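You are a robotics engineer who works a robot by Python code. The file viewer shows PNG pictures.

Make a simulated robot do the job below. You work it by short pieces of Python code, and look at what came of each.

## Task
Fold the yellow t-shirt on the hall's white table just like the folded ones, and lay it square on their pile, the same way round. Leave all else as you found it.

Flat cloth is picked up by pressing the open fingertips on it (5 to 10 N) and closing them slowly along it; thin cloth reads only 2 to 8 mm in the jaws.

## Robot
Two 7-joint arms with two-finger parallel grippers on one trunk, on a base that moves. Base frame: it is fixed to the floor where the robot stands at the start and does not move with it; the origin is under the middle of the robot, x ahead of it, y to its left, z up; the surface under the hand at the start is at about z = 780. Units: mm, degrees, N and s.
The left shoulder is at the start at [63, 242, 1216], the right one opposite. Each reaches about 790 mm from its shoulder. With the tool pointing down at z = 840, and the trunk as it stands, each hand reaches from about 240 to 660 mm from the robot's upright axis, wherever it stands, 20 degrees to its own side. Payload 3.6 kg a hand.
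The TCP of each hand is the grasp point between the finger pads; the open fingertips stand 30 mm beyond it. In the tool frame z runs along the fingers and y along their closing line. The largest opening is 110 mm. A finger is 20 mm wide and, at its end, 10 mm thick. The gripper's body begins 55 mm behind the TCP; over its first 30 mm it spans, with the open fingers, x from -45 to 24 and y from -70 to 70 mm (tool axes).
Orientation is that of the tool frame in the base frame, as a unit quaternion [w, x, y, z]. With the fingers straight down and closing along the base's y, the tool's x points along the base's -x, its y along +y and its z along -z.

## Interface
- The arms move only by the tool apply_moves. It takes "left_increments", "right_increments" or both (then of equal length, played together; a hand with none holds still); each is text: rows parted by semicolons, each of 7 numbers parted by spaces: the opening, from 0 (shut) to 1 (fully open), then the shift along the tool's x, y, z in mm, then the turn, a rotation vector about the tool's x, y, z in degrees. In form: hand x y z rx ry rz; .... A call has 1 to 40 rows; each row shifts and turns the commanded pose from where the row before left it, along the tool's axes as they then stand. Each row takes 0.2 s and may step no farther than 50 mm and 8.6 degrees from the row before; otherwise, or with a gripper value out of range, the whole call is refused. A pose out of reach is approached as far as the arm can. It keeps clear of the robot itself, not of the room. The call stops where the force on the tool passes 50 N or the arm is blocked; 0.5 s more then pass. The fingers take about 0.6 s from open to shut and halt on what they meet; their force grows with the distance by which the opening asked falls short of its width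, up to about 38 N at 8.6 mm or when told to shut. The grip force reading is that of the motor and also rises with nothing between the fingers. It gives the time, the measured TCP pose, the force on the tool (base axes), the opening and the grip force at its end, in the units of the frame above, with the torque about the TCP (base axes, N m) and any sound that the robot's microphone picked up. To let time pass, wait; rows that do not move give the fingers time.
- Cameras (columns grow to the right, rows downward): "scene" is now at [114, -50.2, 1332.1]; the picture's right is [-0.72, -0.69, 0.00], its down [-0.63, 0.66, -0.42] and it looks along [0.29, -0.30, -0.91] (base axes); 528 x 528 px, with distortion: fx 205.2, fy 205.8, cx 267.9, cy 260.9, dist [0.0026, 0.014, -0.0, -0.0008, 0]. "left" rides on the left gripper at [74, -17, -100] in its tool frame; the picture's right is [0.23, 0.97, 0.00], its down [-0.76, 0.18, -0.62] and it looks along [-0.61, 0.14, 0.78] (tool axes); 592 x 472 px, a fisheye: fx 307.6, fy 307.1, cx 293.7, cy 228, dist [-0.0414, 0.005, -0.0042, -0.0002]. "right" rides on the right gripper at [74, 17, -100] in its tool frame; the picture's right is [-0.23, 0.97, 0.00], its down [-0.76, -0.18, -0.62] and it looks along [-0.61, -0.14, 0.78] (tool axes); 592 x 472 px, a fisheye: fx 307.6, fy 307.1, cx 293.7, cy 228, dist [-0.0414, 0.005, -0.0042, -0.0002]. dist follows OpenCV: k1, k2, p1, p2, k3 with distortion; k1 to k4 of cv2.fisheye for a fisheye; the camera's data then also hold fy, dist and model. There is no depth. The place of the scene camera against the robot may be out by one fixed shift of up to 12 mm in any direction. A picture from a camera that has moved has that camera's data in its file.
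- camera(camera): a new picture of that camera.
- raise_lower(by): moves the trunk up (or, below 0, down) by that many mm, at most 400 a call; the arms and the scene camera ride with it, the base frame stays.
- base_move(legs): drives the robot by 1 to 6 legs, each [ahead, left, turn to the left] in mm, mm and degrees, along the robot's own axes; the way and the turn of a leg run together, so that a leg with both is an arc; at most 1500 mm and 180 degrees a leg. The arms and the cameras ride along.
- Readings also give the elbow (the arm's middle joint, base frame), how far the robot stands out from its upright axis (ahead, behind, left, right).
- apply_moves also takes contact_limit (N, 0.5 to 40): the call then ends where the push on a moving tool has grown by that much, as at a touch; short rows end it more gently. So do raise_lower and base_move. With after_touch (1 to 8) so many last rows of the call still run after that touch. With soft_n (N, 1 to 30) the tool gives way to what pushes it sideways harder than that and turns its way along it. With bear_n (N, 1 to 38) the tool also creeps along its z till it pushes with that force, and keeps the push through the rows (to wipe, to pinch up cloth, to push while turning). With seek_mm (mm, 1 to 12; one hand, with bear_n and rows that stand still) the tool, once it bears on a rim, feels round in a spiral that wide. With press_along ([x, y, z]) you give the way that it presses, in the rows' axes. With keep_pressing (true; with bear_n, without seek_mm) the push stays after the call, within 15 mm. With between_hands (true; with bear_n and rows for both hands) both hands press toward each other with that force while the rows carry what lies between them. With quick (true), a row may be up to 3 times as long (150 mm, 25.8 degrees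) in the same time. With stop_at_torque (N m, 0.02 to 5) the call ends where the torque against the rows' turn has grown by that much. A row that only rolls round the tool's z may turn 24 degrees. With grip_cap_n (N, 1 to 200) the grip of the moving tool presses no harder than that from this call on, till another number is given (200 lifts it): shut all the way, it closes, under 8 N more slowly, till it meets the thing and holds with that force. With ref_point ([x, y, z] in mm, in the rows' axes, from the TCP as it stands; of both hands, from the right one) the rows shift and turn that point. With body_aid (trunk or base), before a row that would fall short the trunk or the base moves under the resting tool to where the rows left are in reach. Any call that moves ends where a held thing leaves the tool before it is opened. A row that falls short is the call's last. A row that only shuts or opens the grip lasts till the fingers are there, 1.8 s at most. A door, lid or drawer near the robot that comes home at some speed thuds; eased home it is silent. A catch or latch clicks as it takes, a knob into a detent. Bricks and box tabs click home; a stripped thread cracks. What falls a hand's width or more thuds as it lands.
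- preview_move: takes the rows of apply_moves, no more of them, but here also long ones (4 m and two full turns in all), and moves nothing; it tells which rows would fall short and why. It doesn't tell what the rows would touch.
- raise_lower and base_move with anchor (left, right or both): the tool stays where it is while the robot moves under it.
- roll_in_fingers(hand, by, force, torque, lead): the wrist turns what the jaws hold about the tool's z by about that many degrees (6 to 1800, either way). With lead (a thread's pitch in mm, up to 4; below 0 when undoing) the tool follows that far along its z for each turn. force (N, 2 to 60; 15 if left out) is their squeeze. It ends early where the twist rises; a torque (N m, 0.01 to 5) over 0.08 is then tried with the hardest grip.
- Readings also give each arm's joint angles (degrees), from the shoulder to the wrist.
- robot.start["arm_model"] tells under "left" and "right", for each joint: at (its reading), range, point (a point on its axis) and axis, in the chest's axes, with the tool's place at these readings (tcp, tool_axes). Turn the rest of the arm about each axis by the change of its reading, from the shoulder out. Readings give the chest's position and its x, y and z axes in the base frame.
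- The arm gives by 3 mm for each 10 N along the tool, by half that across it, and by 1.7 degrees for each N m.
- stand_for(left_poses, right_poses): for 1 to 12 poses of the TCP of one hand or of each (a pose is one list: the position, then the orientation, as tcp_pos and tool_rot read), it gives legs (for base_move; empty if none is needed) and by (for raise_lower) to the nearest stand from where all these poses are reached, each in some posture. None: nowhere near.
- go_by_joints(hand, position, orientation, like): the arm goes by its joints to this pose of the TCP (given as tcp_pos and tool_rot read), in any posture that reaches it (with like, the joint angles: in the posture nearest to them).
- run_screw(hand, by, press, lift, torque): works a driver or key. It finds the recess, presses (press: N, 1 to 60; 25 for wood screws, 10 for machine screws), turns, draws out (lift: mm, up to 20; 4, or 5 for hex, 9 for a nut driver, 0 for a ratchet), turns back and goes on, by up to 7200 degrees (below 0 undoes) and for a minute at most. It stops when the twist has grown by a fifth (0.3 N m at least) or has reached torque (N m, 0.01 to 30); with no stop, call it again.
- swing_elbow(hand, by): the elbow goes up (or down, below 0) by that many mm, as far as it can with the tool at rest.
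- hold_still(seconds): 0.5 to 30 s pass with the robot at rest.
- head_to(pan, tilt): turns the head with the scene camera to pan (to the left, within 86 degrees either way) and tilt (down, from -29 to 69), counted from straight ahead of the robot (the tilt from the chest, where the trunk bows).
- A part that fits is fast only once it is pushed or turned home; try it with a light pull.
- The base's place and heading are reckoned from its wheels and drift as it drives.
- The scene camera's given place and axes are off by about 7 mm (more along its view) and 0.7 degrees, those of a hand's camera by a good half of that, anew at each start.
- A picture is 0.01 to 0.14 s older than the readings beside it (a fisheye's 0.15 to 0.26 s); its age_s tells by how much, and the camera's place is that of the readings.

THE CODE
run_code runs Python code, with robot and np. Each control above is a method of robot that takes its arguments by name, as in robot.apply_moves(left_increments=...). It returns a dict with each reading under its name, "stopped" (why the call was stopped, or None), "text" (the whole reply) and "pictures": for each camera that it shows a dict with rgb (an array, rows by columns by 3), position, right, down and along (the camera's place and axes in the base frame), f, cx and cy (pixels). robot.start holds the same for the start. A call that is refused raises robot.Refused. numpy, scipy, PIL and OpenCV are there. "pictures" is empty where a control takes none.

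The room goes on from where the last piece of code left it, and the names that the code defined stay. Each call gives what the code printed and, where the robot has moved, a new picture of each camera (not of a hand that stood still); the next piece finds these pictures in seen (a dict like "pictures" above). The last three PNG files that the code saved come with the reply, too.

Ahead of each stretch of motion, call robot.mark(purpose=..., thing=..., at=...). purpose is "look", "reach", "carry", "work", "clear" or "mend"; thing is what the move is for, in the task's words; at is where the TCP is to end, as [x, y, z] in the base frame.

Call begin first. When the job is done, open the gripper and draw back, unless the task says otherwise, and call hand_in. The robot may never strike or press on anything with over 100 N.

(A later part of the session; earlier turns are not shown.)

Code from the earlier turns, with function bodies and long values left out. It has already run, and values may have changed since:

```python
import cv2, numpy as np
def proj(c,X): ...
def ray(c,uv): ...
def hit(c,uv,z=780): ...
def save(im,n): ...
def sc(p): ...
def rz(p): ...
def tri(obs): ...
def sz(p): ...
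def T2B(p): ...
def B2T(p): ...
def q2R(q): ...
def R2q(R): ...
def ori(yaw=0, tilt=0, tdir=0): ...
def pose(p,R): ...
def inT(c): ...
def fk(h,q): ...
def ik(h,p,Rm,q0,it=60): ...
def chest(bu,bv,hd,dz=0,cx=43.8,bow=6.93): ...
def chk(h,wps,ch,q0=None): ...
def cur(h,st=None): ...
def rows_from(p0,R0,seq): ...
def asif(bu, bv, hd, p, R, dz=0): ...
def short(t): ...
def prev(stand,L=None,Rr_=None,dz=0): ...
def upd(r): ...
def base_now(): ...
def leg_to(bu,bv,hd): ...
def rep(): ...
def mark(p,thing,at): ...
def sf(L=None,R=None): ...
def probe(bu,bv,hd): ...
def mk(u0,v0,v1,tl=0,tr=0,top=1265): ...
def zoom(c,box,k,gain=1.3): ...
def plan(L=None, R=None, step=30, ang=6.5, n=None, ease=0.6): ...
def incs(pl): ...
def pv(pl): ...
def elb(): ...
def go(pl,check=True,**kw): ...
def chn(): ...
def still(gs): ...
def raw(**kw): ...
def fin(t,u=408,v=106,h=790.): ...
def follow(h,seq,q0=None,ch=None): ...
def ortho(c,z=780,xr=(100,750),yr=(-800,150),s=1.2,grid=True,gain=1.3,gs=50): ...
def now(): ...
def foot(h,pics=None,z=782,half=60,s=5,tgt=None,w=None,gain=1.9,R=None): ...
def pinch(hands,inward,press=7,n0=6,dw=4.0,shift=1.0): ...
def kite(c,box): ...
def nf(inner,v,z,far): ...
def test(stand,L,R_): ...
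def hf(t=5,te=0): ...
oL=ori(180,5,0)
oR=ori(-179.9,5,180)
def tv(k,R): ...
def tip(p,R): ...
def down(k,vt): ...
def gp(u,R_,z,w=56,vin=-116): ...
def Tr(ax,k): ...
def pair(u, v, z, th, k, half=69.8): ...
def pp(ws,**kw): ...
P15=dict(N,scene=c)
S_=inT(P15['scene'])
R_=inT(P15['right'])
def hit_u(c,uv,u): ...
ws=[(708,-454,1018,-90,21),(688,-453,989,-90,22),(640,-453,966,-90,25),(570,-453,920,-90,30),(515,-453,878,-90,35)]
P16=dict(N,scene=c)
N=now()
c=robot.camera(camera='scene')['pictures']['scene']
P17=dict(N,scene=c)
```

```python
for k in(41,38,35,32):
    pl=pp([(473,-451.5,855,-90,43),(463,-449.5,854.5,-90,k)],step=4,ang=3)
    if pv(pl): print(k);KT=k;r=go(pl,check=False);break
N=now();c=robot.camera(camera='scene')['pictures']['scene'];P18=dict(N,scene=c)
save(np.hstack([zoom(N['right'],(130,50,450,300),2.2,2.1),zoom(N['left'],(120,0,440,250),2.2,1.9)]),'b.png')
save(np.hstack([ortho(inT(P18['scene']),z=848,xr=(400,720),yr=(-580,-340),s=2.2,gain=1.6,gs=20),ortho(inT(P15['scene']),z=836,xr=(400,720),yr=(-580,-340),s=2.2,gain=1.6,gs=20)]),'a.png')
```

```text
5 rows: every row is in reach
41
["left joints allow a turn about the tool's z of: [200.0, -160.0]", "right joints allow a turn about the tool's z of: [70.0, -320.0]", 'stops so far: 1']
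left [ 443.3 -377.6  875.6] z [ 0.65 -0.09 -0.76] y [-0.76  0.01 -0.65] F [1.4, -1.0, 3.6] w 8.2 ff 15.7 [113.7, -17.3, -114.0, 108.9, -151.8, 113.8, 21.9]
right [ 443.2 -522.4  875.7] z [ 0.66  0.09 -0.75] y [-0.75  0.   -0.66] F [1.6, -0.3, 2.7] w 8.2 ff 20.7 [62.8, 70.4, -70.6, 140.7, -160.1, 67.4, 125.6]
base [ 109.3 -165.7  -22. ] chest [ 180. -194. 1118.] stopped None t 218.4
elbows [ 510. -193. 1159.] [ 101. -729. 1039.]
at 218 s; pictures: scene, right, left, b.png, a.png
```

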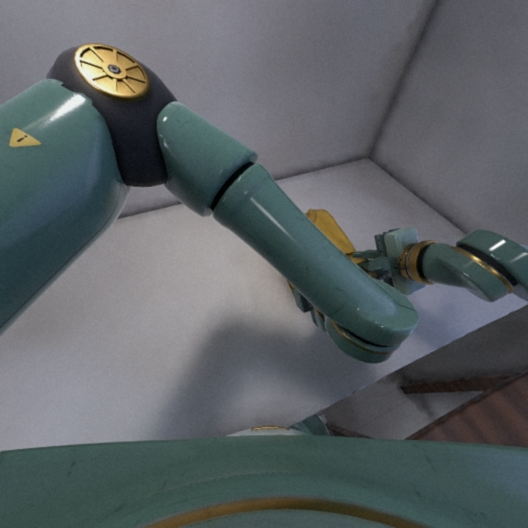

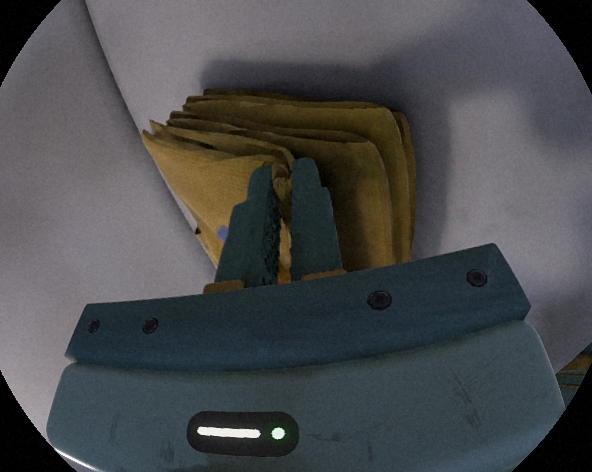

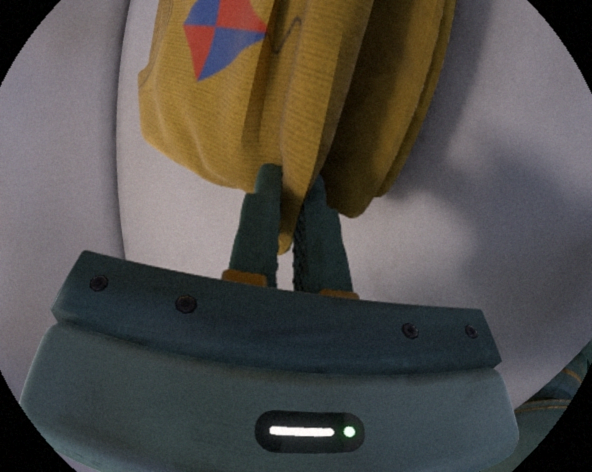

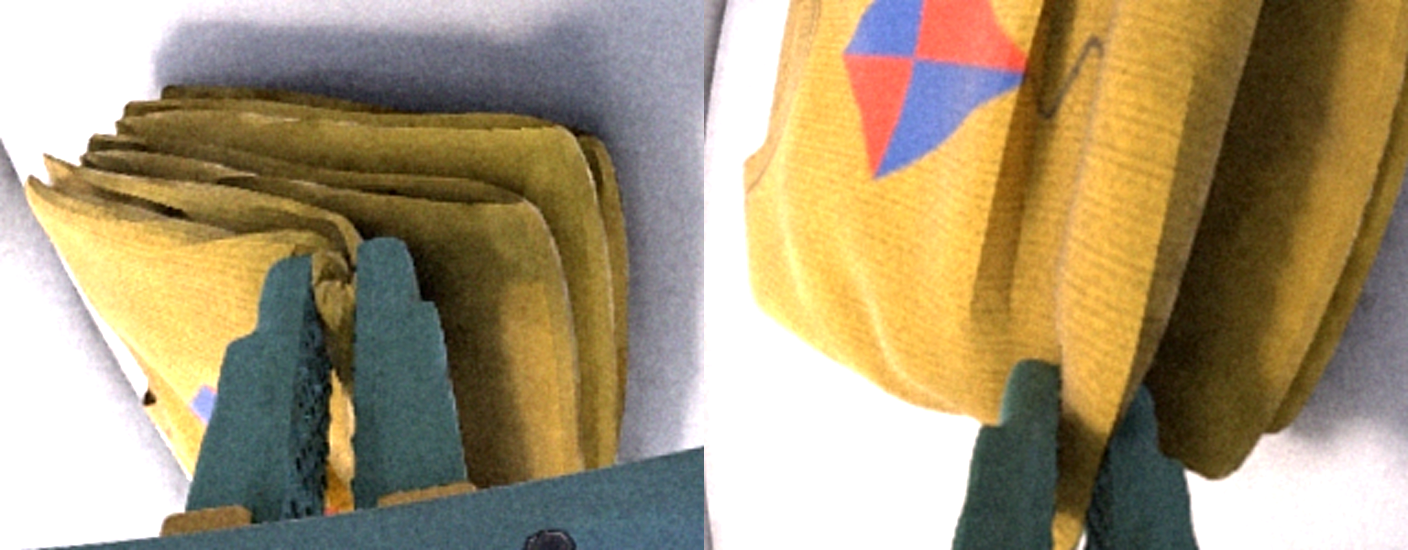

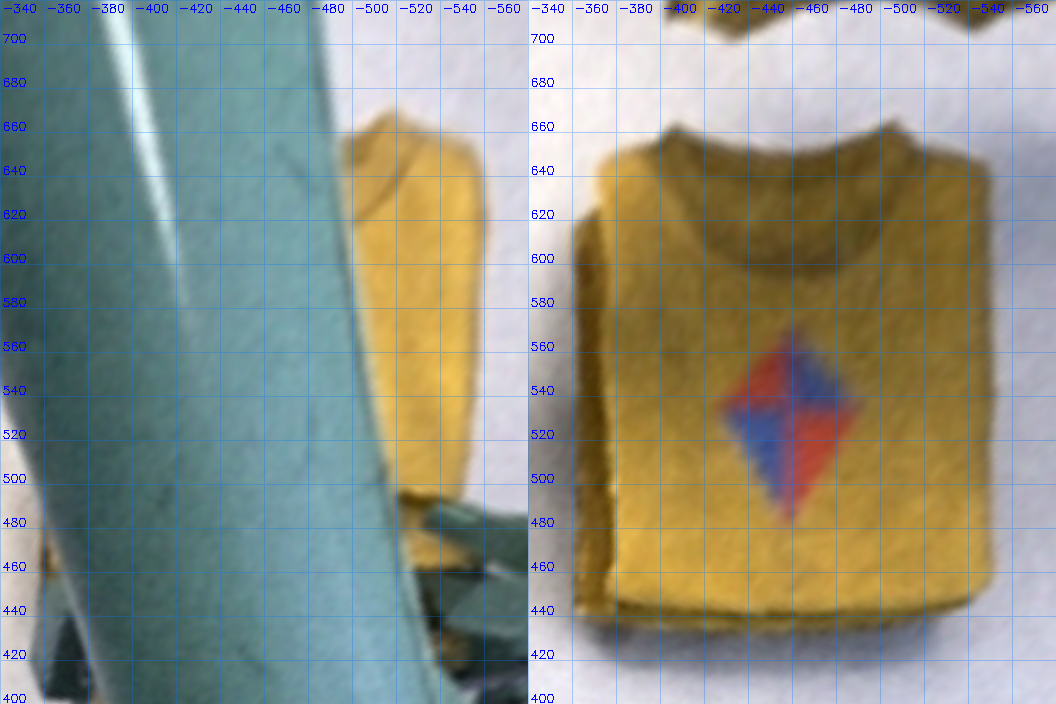

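```python
mark('clear','folded yellow t-shirt',[470,-600,975])
pL,RL=cur('left');pR,RR=cur('right')
st=[(.17,[-1,0,5]),(.27,[-3,0,10]),(.36,[-6,0,15]),(.38,[-10,0,24]),(.38,[-13,0,38]),(.38,[-13,0,56])]
pl={'left':[(g,pL+d,RL) for g,d in st],'right':[(g,pR+d,RR) for g,d in st]}
r=go(pl)
if r:
    pl=plan([([450,-330,965],Tr('z',-90)*tv(25,oL),.6),([470,-255,975],ori(90,10,0),.8)],[([455,-570,965],Tr('z',-90)*tv(25,oR),.6),([490,-625,975],ori(90,10,0),.8)],step=26)
    r=go(pl)
N=now();c=robot.camera(camera='scene')['pictures']['scene'];P19=dict(N,scene=c)
save(zoom(c,(240,180,400,320),6,1.7),'b.png')
save(np.hstack([ortho(inT(P19['scene']),z=852,xr=(400,720),yr=(-580,-340),s=2.2,gain=1.6,gs=20),ortho(inT(P15['scene']),z=838,xr=(400,720),yr=(-580,-340),s=2.2,gain=1.6,gs=20)]),'a.png')
```

```text
6 rows: right hand would fall short: row 5, 6 (row 5: joint 4 at its end (1 is at the shoulder); short by 9.0 mm and 0.0 degrees; the last pose is in reach with the trunk moved by 50.0 mm)
NOT RUN
at 218 s; pictures: scene, b.png, a.png
```

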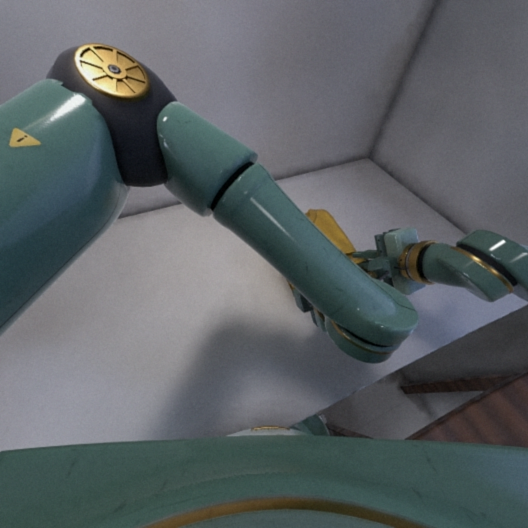

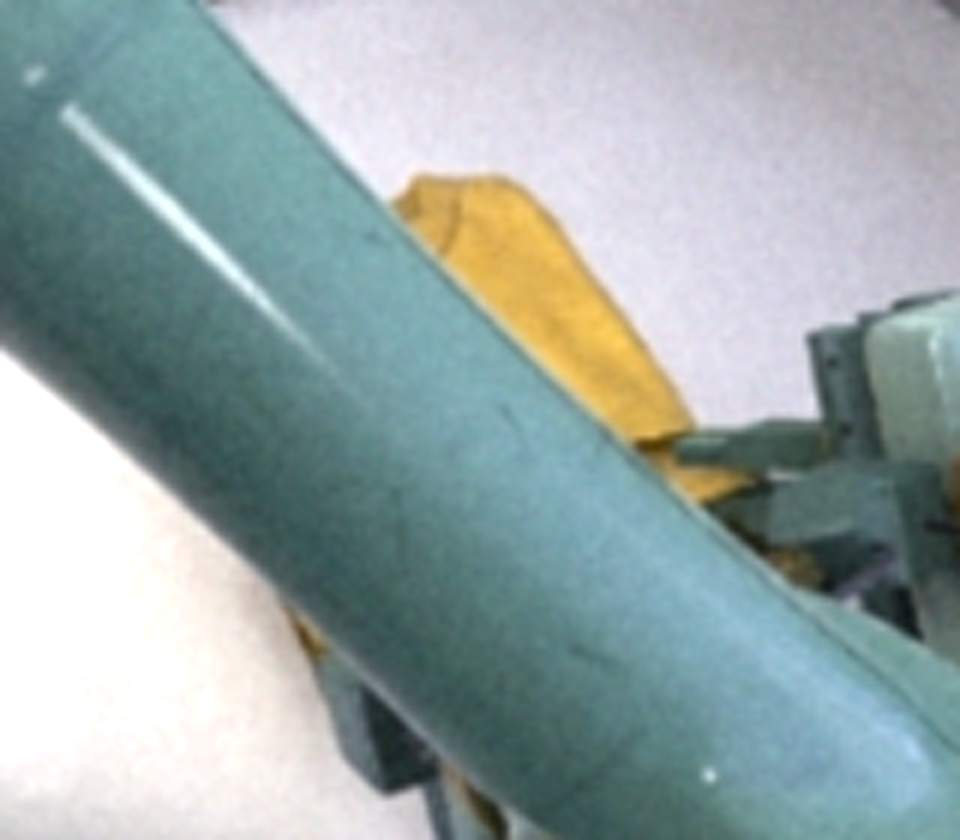

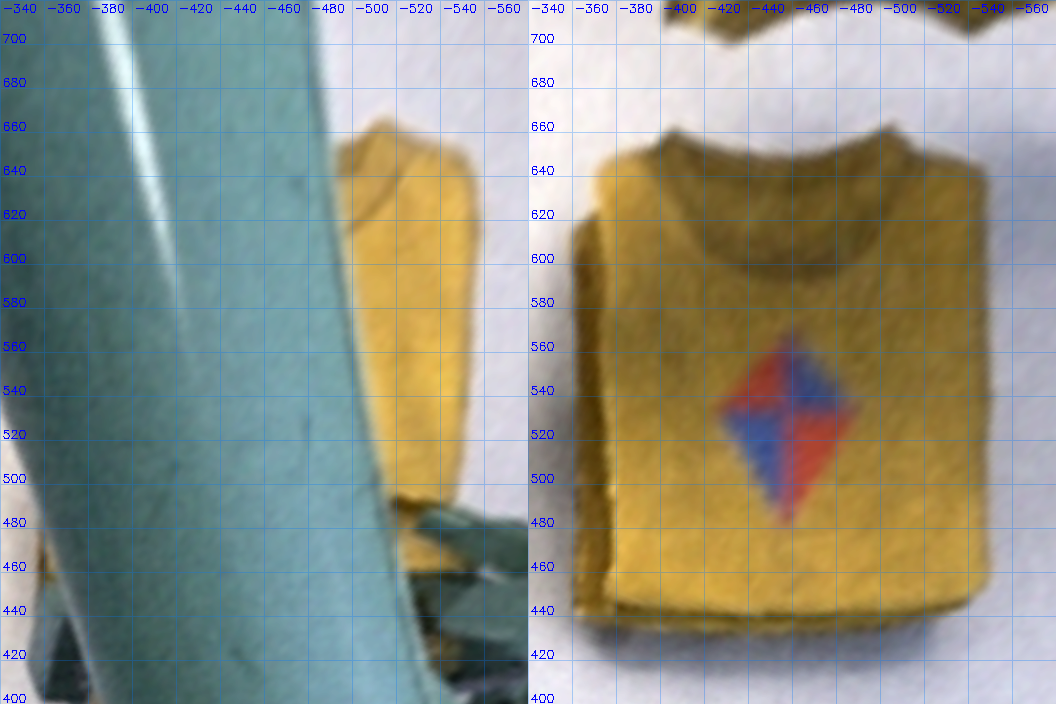

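```python
pL,RL=cur('left');pR,RR=cur('right')
st=[(.17,[-1,0,5]),(.27,[-2,0,10]),(.36,[-4,2,15]),(.38,[-5,12,18]),(.38,[-5,28,20]),(.38,[-4,48,24])]
pl={'left':[(g,pL+d,RL) for g,d in st],'right':[(g,pR+np.array(d)*[1,-1,1],RR) for g,d in st]}
r=go(pl)
if r:
    pl=plan([([452,-295,930],Tr('z',-90)*tv(28,oL),.6),([480,-240,975],ori(90,10,0),.8)],[([455,-600,930],Tr('z',-90)*tv(28,oR),.6),([490,-630,975],ori(90,10,0),.8)],step=26)
    r=go(pl)
N=now();c=robot.camera(camera='scene')['pictures']['scene'];P19=dict(N,scene=c)
save(zoom(c,(240,180,400,320),6,1.7),'b.png')
save(np.hstack([ortho(inT(P19['scene']),z=852,xr=(400,720),yr=(-580,-340),s=2.2,gain=1.6,gs=20),ortho(inT(P15['scene']),z=838,xr=(400,720),yr=(-580,-340),s=2.2,gain=1.6,gs=20)]),'a.png')
```

```text
6 rows: left hand would fall short: row 5, 6 (row 5: the arm would meet the robot's body; short by 4.0 mm and 0.0 degrees; the last pose is in reach with the trunk moved by 100.0 mm)
NOT RUN
at 218 s; pictures: scene, b.png, a.png
```

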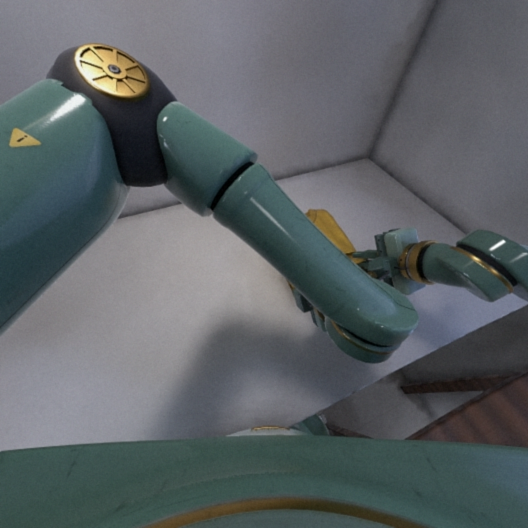

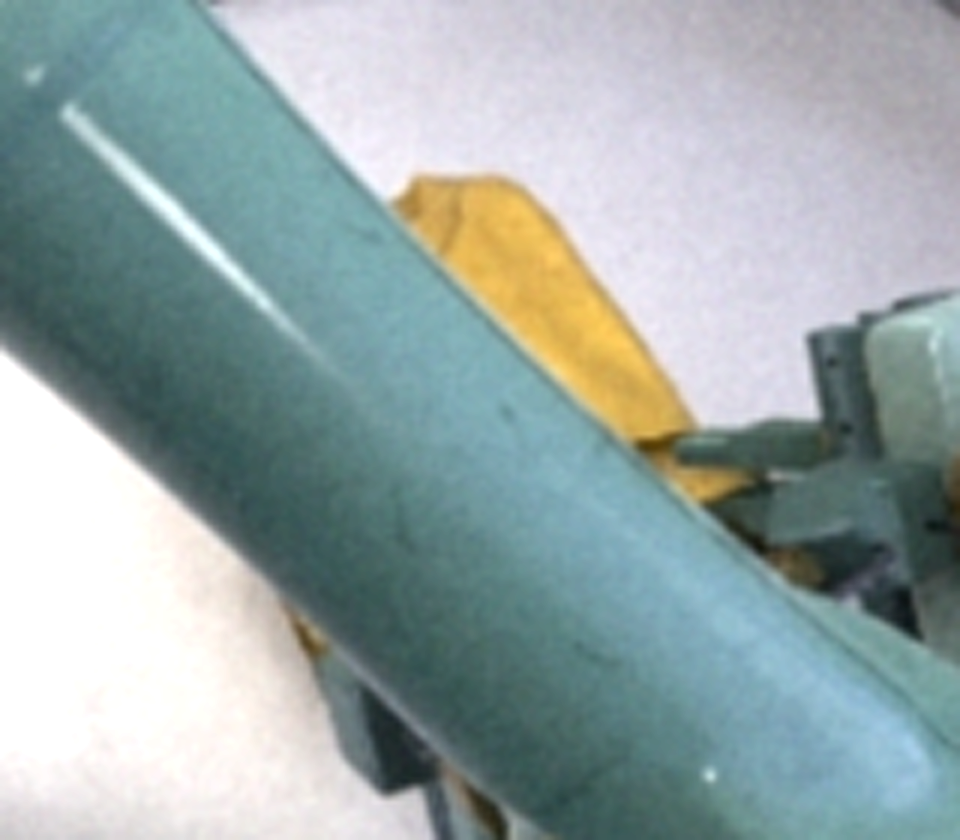

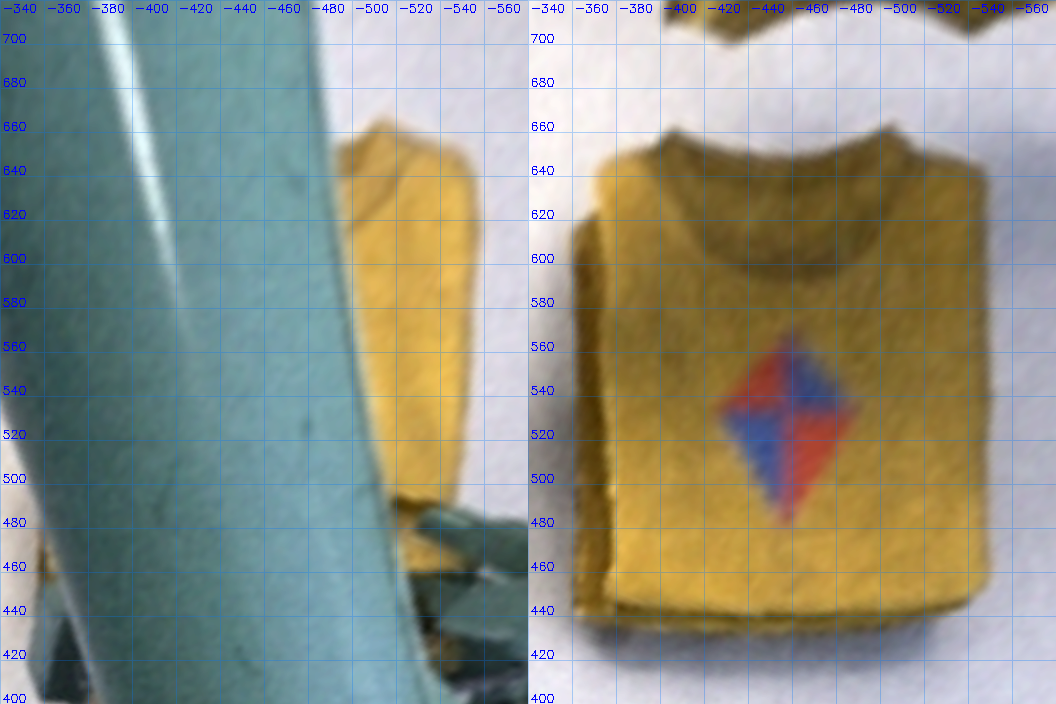

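```python
pL,RL=cur('left');pR,RR=cur('right')
st=[(.17,[0,0,5]),(.28,[0,0,11]),(.40,[-1,0,17]),(.42,[-1,0,19])]
pl={'left':[(g,pL+d,RL) for g,d in st],'right':[(g,pR+d,RR) for g,d in st]}
r=go(pl)
if r:
    l=leg_to(35,-160,-22);print(l)
    r=upd(robot.base_move(legs=[l]));print(r['text'][-80:]);rep();elb()
N=now();c=robot.camera(camera='scene')['pictures']['scene'];P19=dict(N,scene=c)
save(np.hstack([zoom(N['right'],(100,0,420,300),2.2,2.1),zoom(N['left'],(100,0,420,300),2.2,1.9)]),'b.png')
```

```text
4 rows: every row is in reach
["left joints allow a turn about the tool's z of: [200.0, -160.0]", "right joints allow a turn about the tool's z of: [80.0, -330.0]", 'stops so far: 1']
left [ 442.6 -377.2  894.3] z [ 0.65 -0.09 -0.76] y [-0.76  0.   -0.65] F [0.4, 1.0, 0.6] w 47.2 ff 0.1 [116.0, -16.5, -111.6, 110.0, -150.1, 114.7, 20.8]
right [ 442.3 -523.1  894.2] z [ 0.64  0.09 -0.76] y [-0.76 -0.01 -0.65] F [0.0, 0.2, 0.2] w 47.2 ff 0.1 [65.5, 71.0, -68.9, 141.9, -155.8, 70.4, 122.9]
base [ 109.3 -165.7  -22. ] chest [ 180. -194. 1118.] stopped None t 219.8
elbows [ 511. -190. 1172.] [ 102. -731. 1046.]
[-71.1, -22.5, 0.0]
 0.0001], [0.1539, -0.1517, 0.9764]]
head pan, tilt: [0.0, 55.0]
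stops so far: 1
left [ 367.  -371.8  894.1] z [ 0.65 -0.09 -0.76] y [-0.76  0.   -0.65] F [-0.2, 0.8, 0.6] w 47.2 ff 0.1 [116.0, -16.5, -111.6, 110.0, -150.1, 114.7, 20.8]
right [ 366.7 -517.2  893.6] z [ 0.64  0.09 -0.76] y [-0.76 -0.01 -0.65] F [0.0, 0.3, 0.2] w 47.2 ff 0.0 [65.5, 70.9, -68.9, 141.9, -156.0, 70.4, 123.0]
base [  30.5 -159.7  -21.9] chest [ 105. -188. 1118.] stopped None t 221.4
elbows [ 434. -184. 1172.] [  27. -725. 1046.]
at 221 s; pictures: scene, right, left, b.png
```

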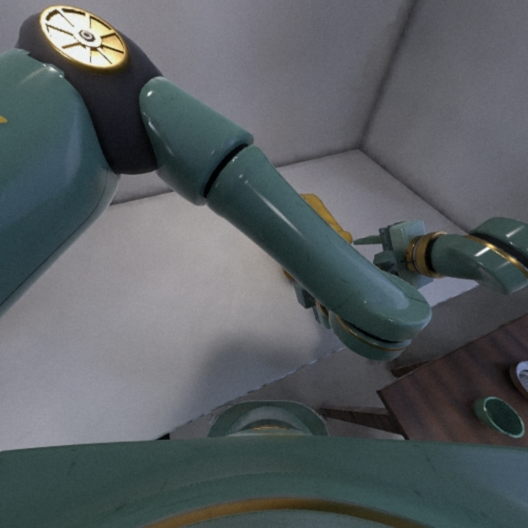

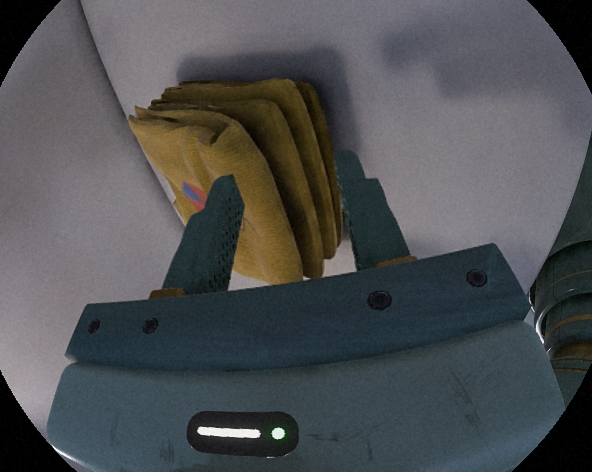

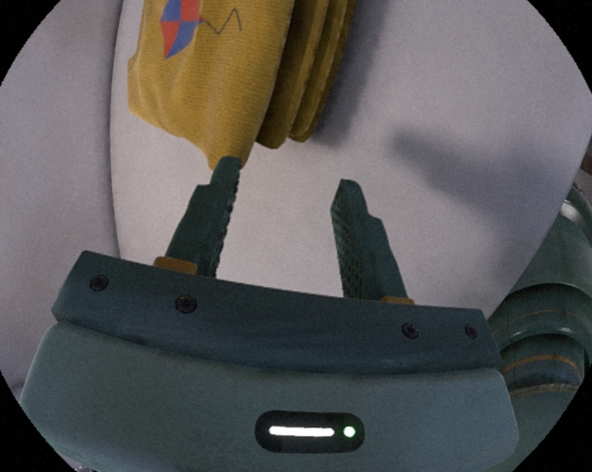

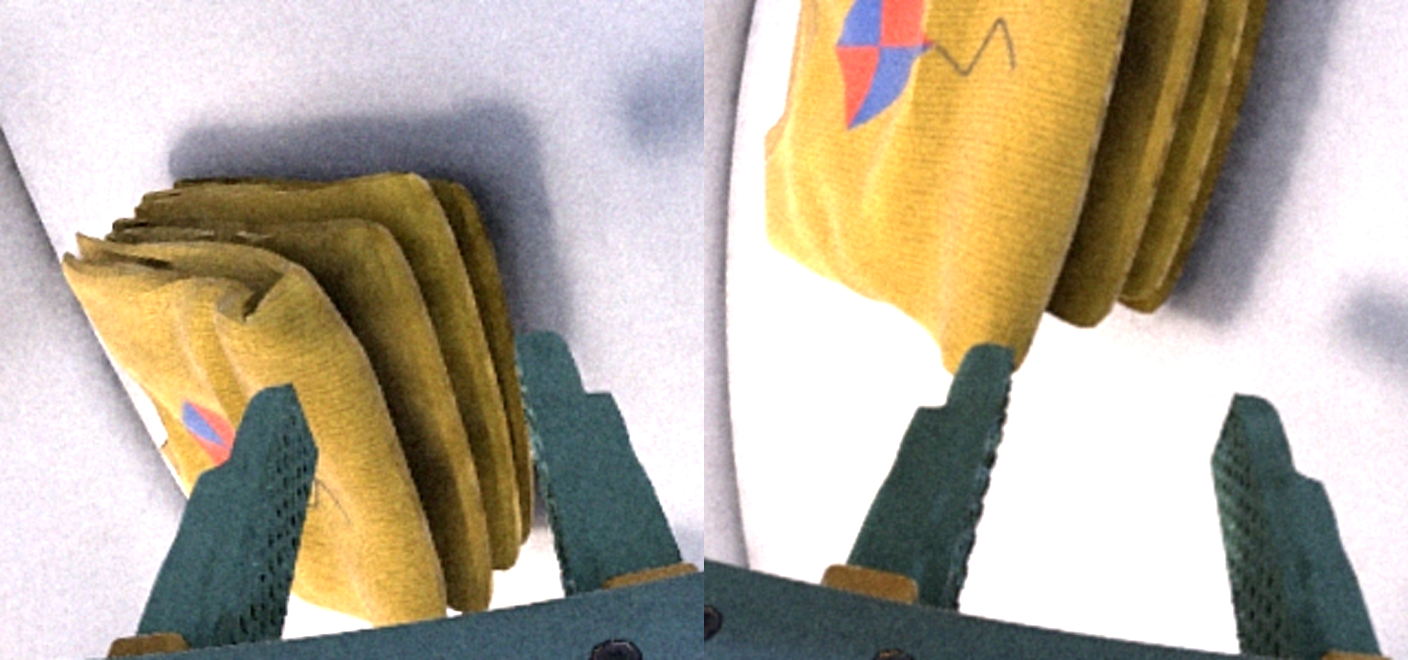

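```python
mark('clear','folded yellow t-shirt',[500,-585,1010])
pl=plan([([395,-345,940],Tr('z',-90)*tv(26,oL),.7),([450,-215,1000],ori(90,0,0),1.)],[([400,-540,940],Tr('z',-90)*tv(26,oR),.7),([500,-585,1010],ori(90,0,0),1.)],step=28)
r=go(pl)
N=now();c=robot.camera(camera='scene')['pictures']['scene'];P20=dict(N,scene=c)
save(zoom(c,(240,170,380,290),7,1.7),'b.png')
save(np.hstack([ortho(inT(P20['scene']),z=855,xr=(400,720),yr=(-580,-340),s=1.8,gain=1.6,gs=20),ortho(inT(P20['right']),z=855,xr=(400,720),yr=(-580,-340),s=1.8,gain=1.9,gs=20),ortho(inT(P15['scene']),z=838,xr=(400,720),yr=(-580,-340),s=1.8,gain=1.6,gs=20)]),'a.png')
```

```text
10 rows: every row is in reach
["left joints allow a turn about the tool's z of: [160.0, -220.0]", "right joints allow a turn about the tool's z of: [120.0, -250.0]", 'stops so far: 1']
left [ 450.4 -215.1  999.8] z [ 0. -0. -1.] y [-1.    0.01 -0.  ] F [0.0, -0.4, -0.4] w 110.0 ff 0.0 [116.5, 33.5, -90.4, 120.6, -111.8, 110.0, -16.7]
right [ 500.2 -585.4 1010. ] z [ 0.  0. -1.] y [-1.  0. -0.] F [-0.1, -0.2, -0.1] w 110.0 ff 0.0 [109.1, 35.0, -84.7, 78.2, -129.9, 124.2, 68.6]
base [  30.6 -159.8  -21.9] chest [ 105. -188. 1118.] stopped None t 223.9
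elbows [ 516.   66. 1181.] [ 226. -664. 1149.]
at 224 s; pictures: scene, right, left, b.png, a.png
```

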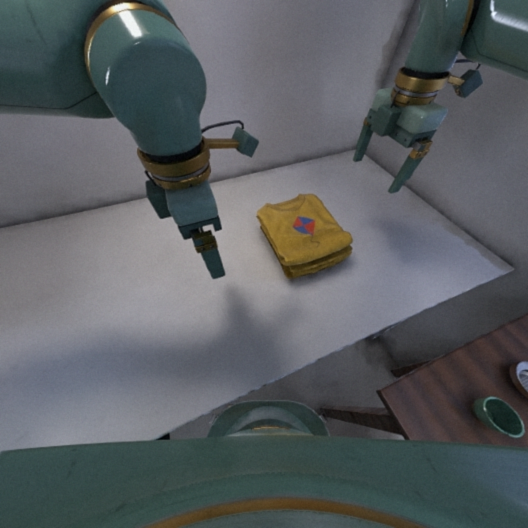

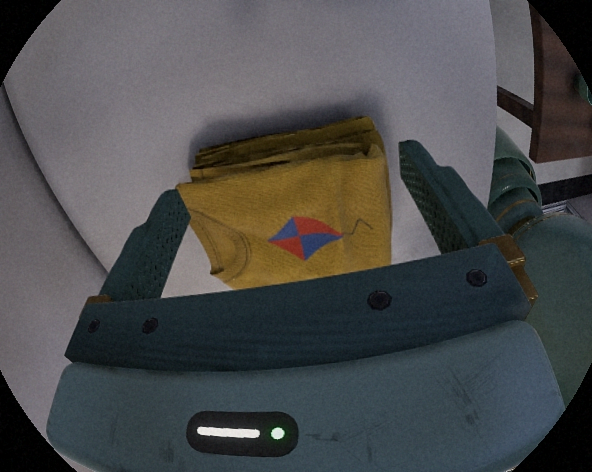

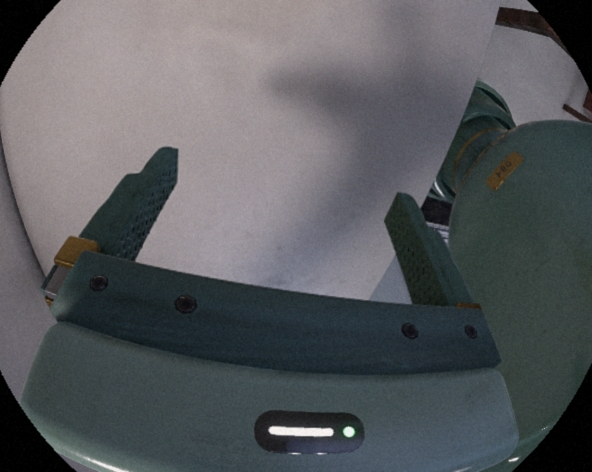

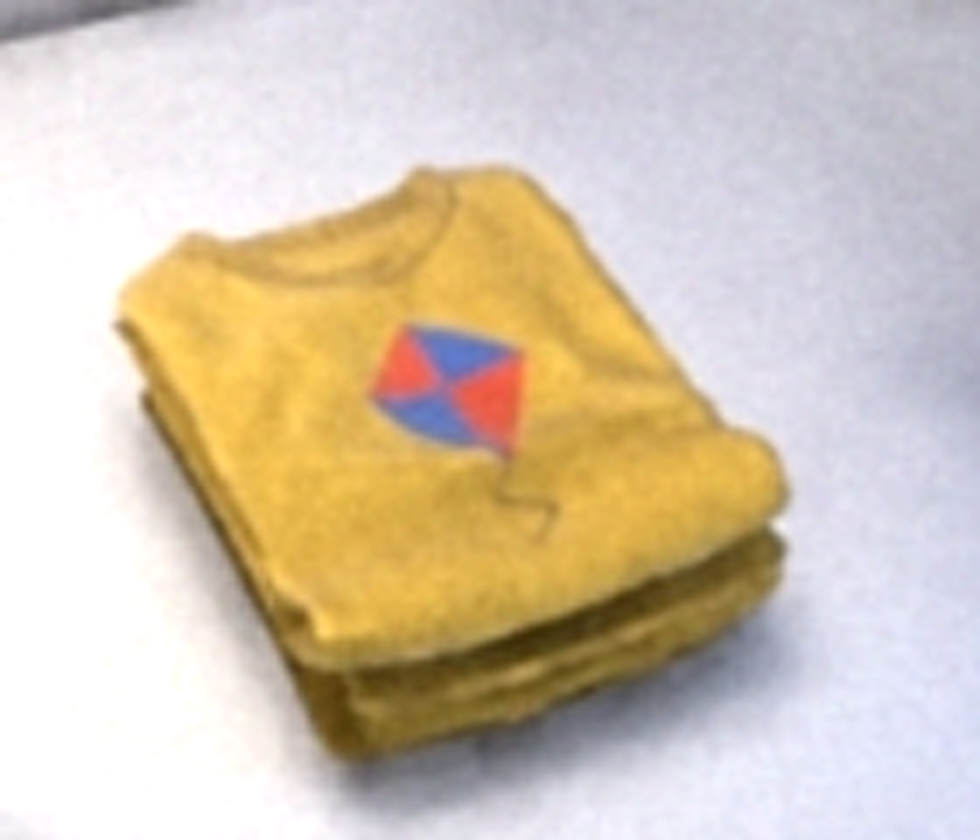

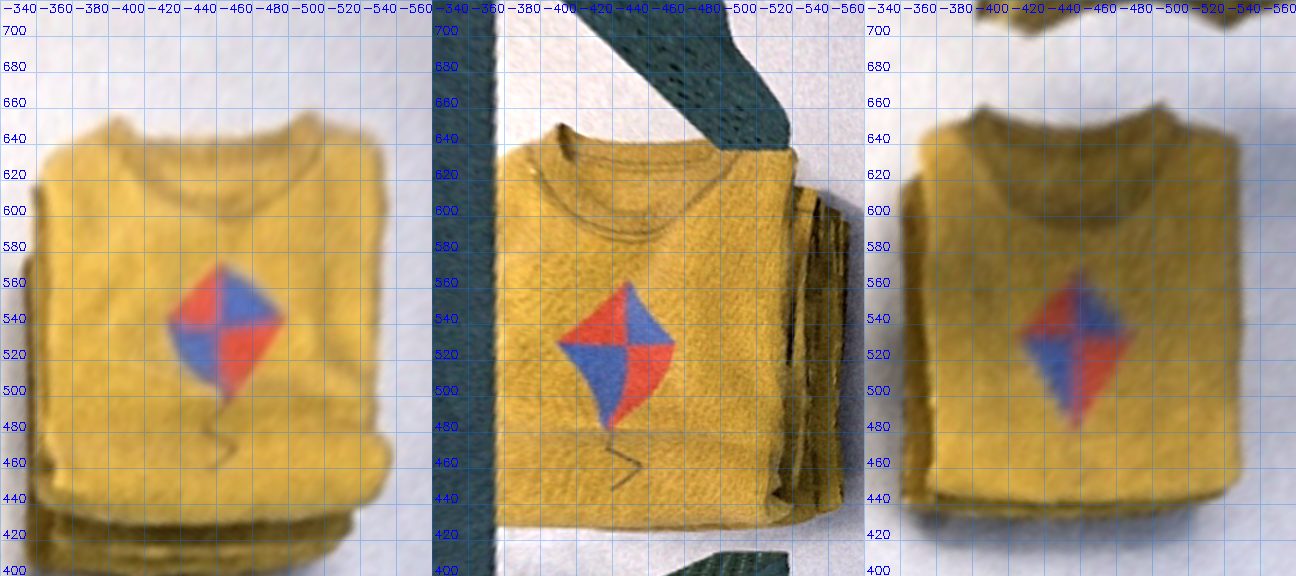

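```python
S_=inT(P20['scene']);R_=inT(P20['right'])
save(zoom(P20['right'],(170,105,410,295),5,2.0),'a.png')
def s7(x,y): return (240+(x+.5)/7-.5,170+(y+.5)/7-.5)
for n,a,b in[('kite centre',s7(445,385),(301,235)),('kite top',s7(408,325),(267,240)),('kite bottom',s7(510,458),(344,235)),('zig',s7(555,507),(361,218)),('tail end',s7(540,540),(372,232)),('left neck',s7(190,235),(211,273))]:
    X,e=tri([(S_,a),(R_,b)]);print(n,X.round(),e)
# the same two cameras on the bare pile, for reference
print(tri([(inT(P15['scene']),(313.3,254.5)),(inT(P15['right']),(474,123))]))
L19=inT(P19['left']);R19=inT(P19['right'])
def l19(x,y): return (100+(x-704+.5)/2.2-.5,(y+.5)/2.2-.5)
for n,a,b,d in[('kite centre',l19(880,46),s7(445,385),(301,235)),('zig',l19(1001,20),s7(555,507),(361,218)),('tail end',l19(1014,70),s7(540,540),(372,232))]:
    print(n,tri([(L19,a),(S_,b)])[0].round(),tri([(L19,a),(R_,d)])[0].round())
```

```text
kite centre [ 526. -456.  866.] [np.float64(0.9), np.float64(2.2)]
kite top [ 562. -457.  866.] [np.float64(0.3), np.float64(0.8)]
kite bottom [ 481. -454.  876.] [np.float64(0.4), np.float64(0.8)]
zig [ 461. -464.  866.] [np.float64(0.8), np.float64(1.8)]
tail end [ 450. -448.  871.] [np.float64(0.2), np.float64(0.5)]
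left neck [ 655. -406.  851.] [np.float64(0.8), np.float64(1.6)]
(array([ 530.08983172, -454.03500137,  835.97825281]), [np.float64(0.4), np.float64(0.8)])
kite centre [ 525. -451.  868.] [ 526. -451.  863.]
zig [ 458. -458.  871.] [ 461. -460.  864.]
tail end [ 445. -444.  874.] [ 450. -444.  866.]
at 224 s; pictures: a.png
```

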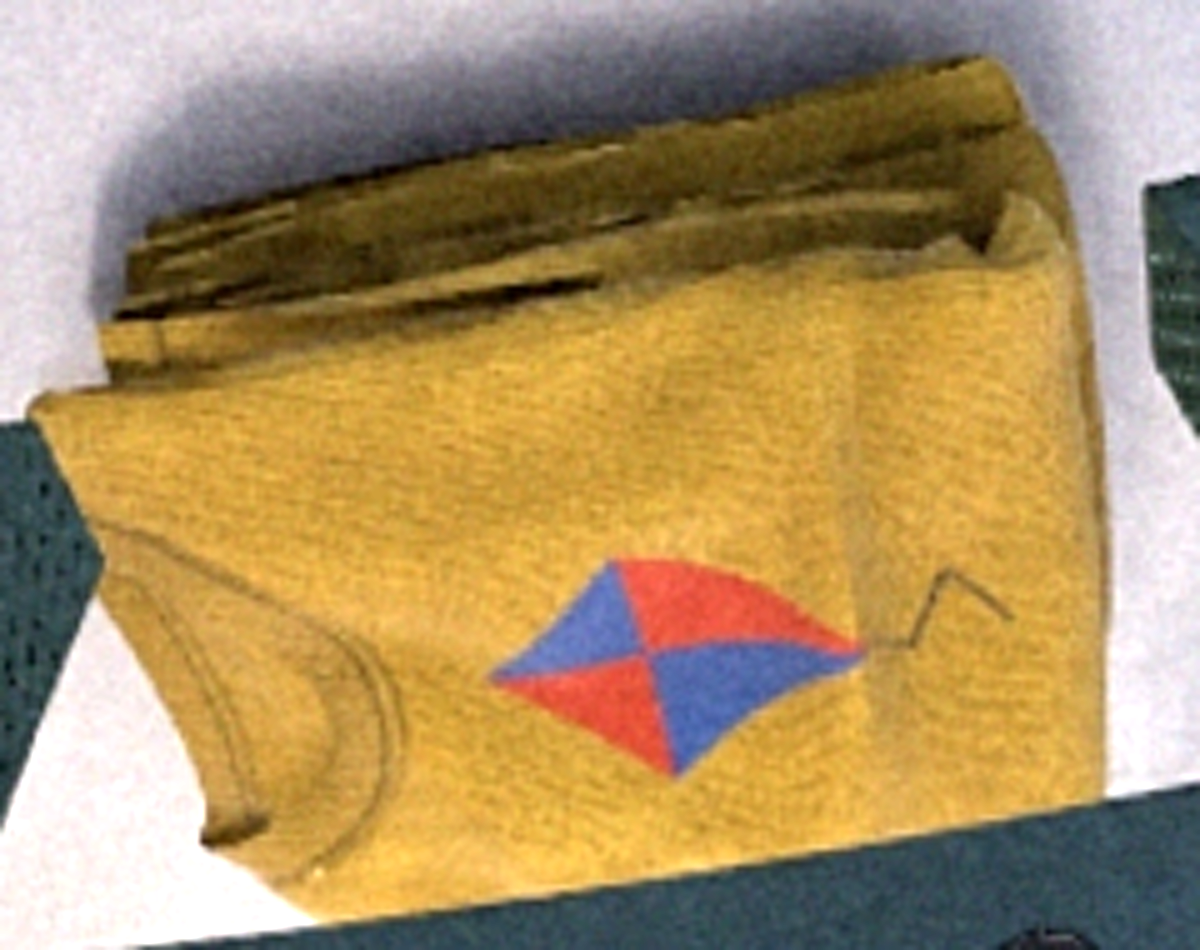

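```python
def r19(x,y): return (100+(x+.5)/2.2-.5,(y+.5)/2.2-.5)
def r5(x,y): return (170+(x+.5)/5-.5,105+(y+.5)/5-.5)
for a in [r19(243,320),r19(290,265)]:
    for b in [r5(990,265),r5(1060,255),r5(1010,192),r5(960,238)]:
        X,e=tri([(R19,a),(R_,b)]);print(np.round(a),np.round(b),X.round(),e)
for b in [s7(320,635),s7(310,605),s7(275,575)]:
    X,e=tri([(L19,l19(955,372)),(S_,b)]);print('left',X.round(),e)
save(zoom(P19['right'],(120,60,360,290),5,2.1),'a.png')
```

```text
[210. 145.] [368. 158.] [ 447. -532.  874.] [np.float64(5.5), np.float64(3.8)]
[210. 145.] [382. 156.] [ 436. -536.  880.] [np.float64(3.9), np.float64(2.6)]
[210. 145.] [372. 143.] [ 441. -541.  876.] [np.float64(15.1), np.float64(10.1)]
[210. 145.] [362. 152.] [ 450. -534.  871.] [np.float64(10.4), np.float64(7.3)]
[232. 120.] [368. 158.] [ 446. -532.  857.] [np.float64(6.6), np.float64(4.5)]
[232. 120.] [382. 156.] [ 434. -537.  866.] [np.float64(8.1), np.float64(5.2)]
[232. 120.] [372. 143.] [ 440. -540.  859.] [np.float64(3.2), np.float64(2.1)]
[232. 120.] [362. 152.] [ 450. -533.  853.] [np.float64(1.6), np.float64(1.1)]
left [ 437. -362.  879.] [np.float64(1.0), np.float64(0.3)]
left [ 444. -362.  879.] [np.float64(6.4), np.float64(1.8)]
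left [ 459. -356.  872.] [np.float64(12.4), np.float64(3.7)]
at 224 s; pictures: a.png
```

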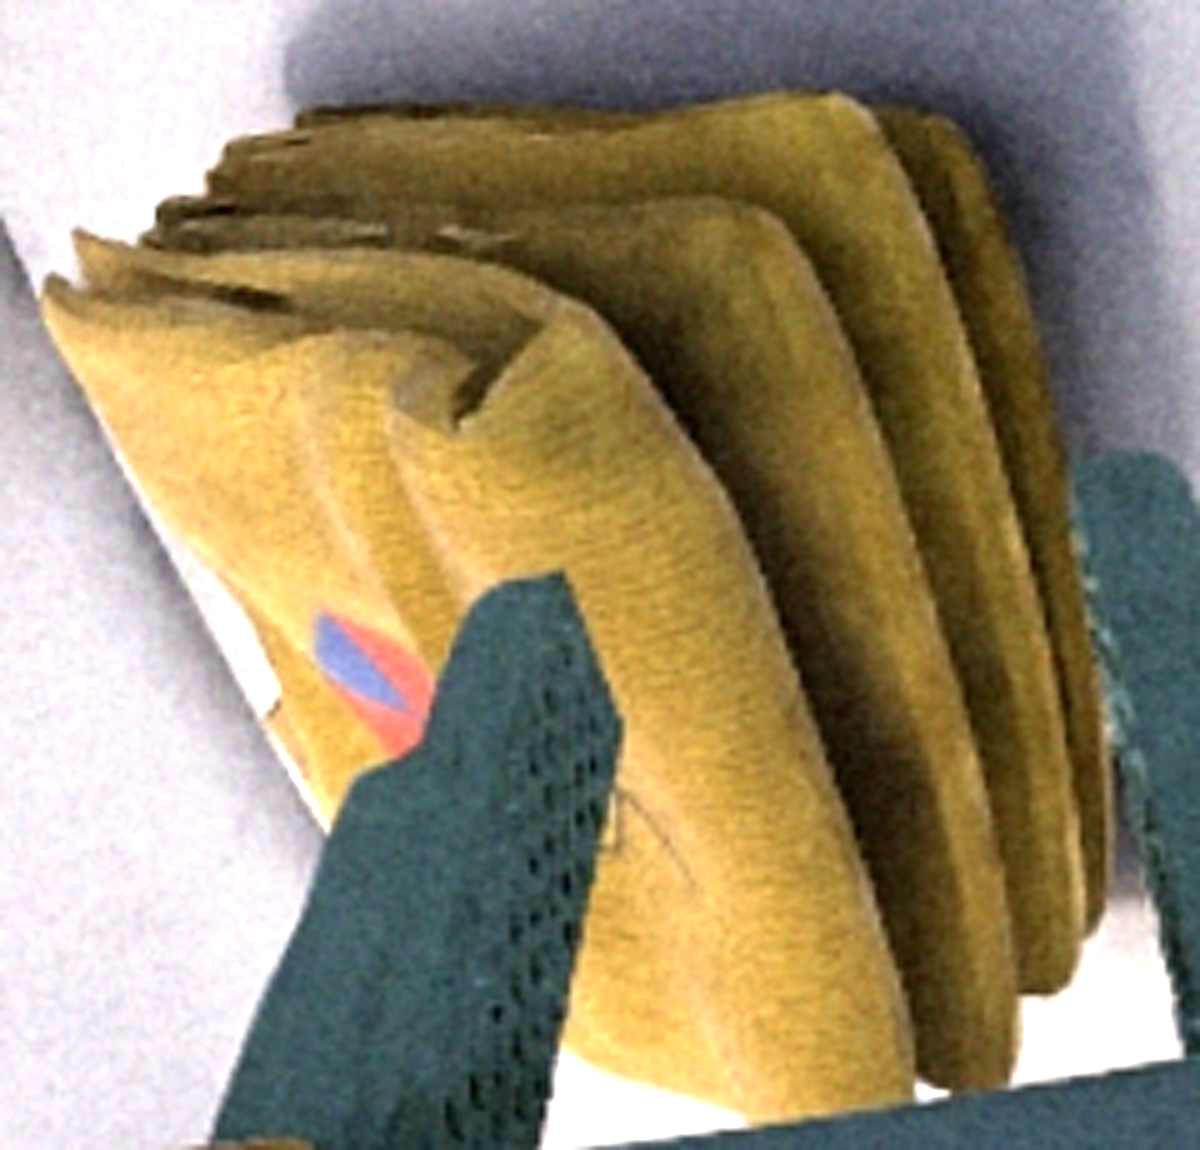

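```python
from PIL import Image
ps={}
for c in ("scene","left","right"):
    r=robot.camera(camera=c)
    ps[c]=r["pictures"][c]
    im=Image.fromarray(ps[c]["rgb"])
    im=im.resize((im.width*2,im.height*2),Image.LANCZOS)
    im.save(f"/tmp/fin_{c}.png")
print(r["text"][:2500])
```

```text
taken
at 224 s; pictures: fin_scene.png, fin_left.png, fin_right.png
```

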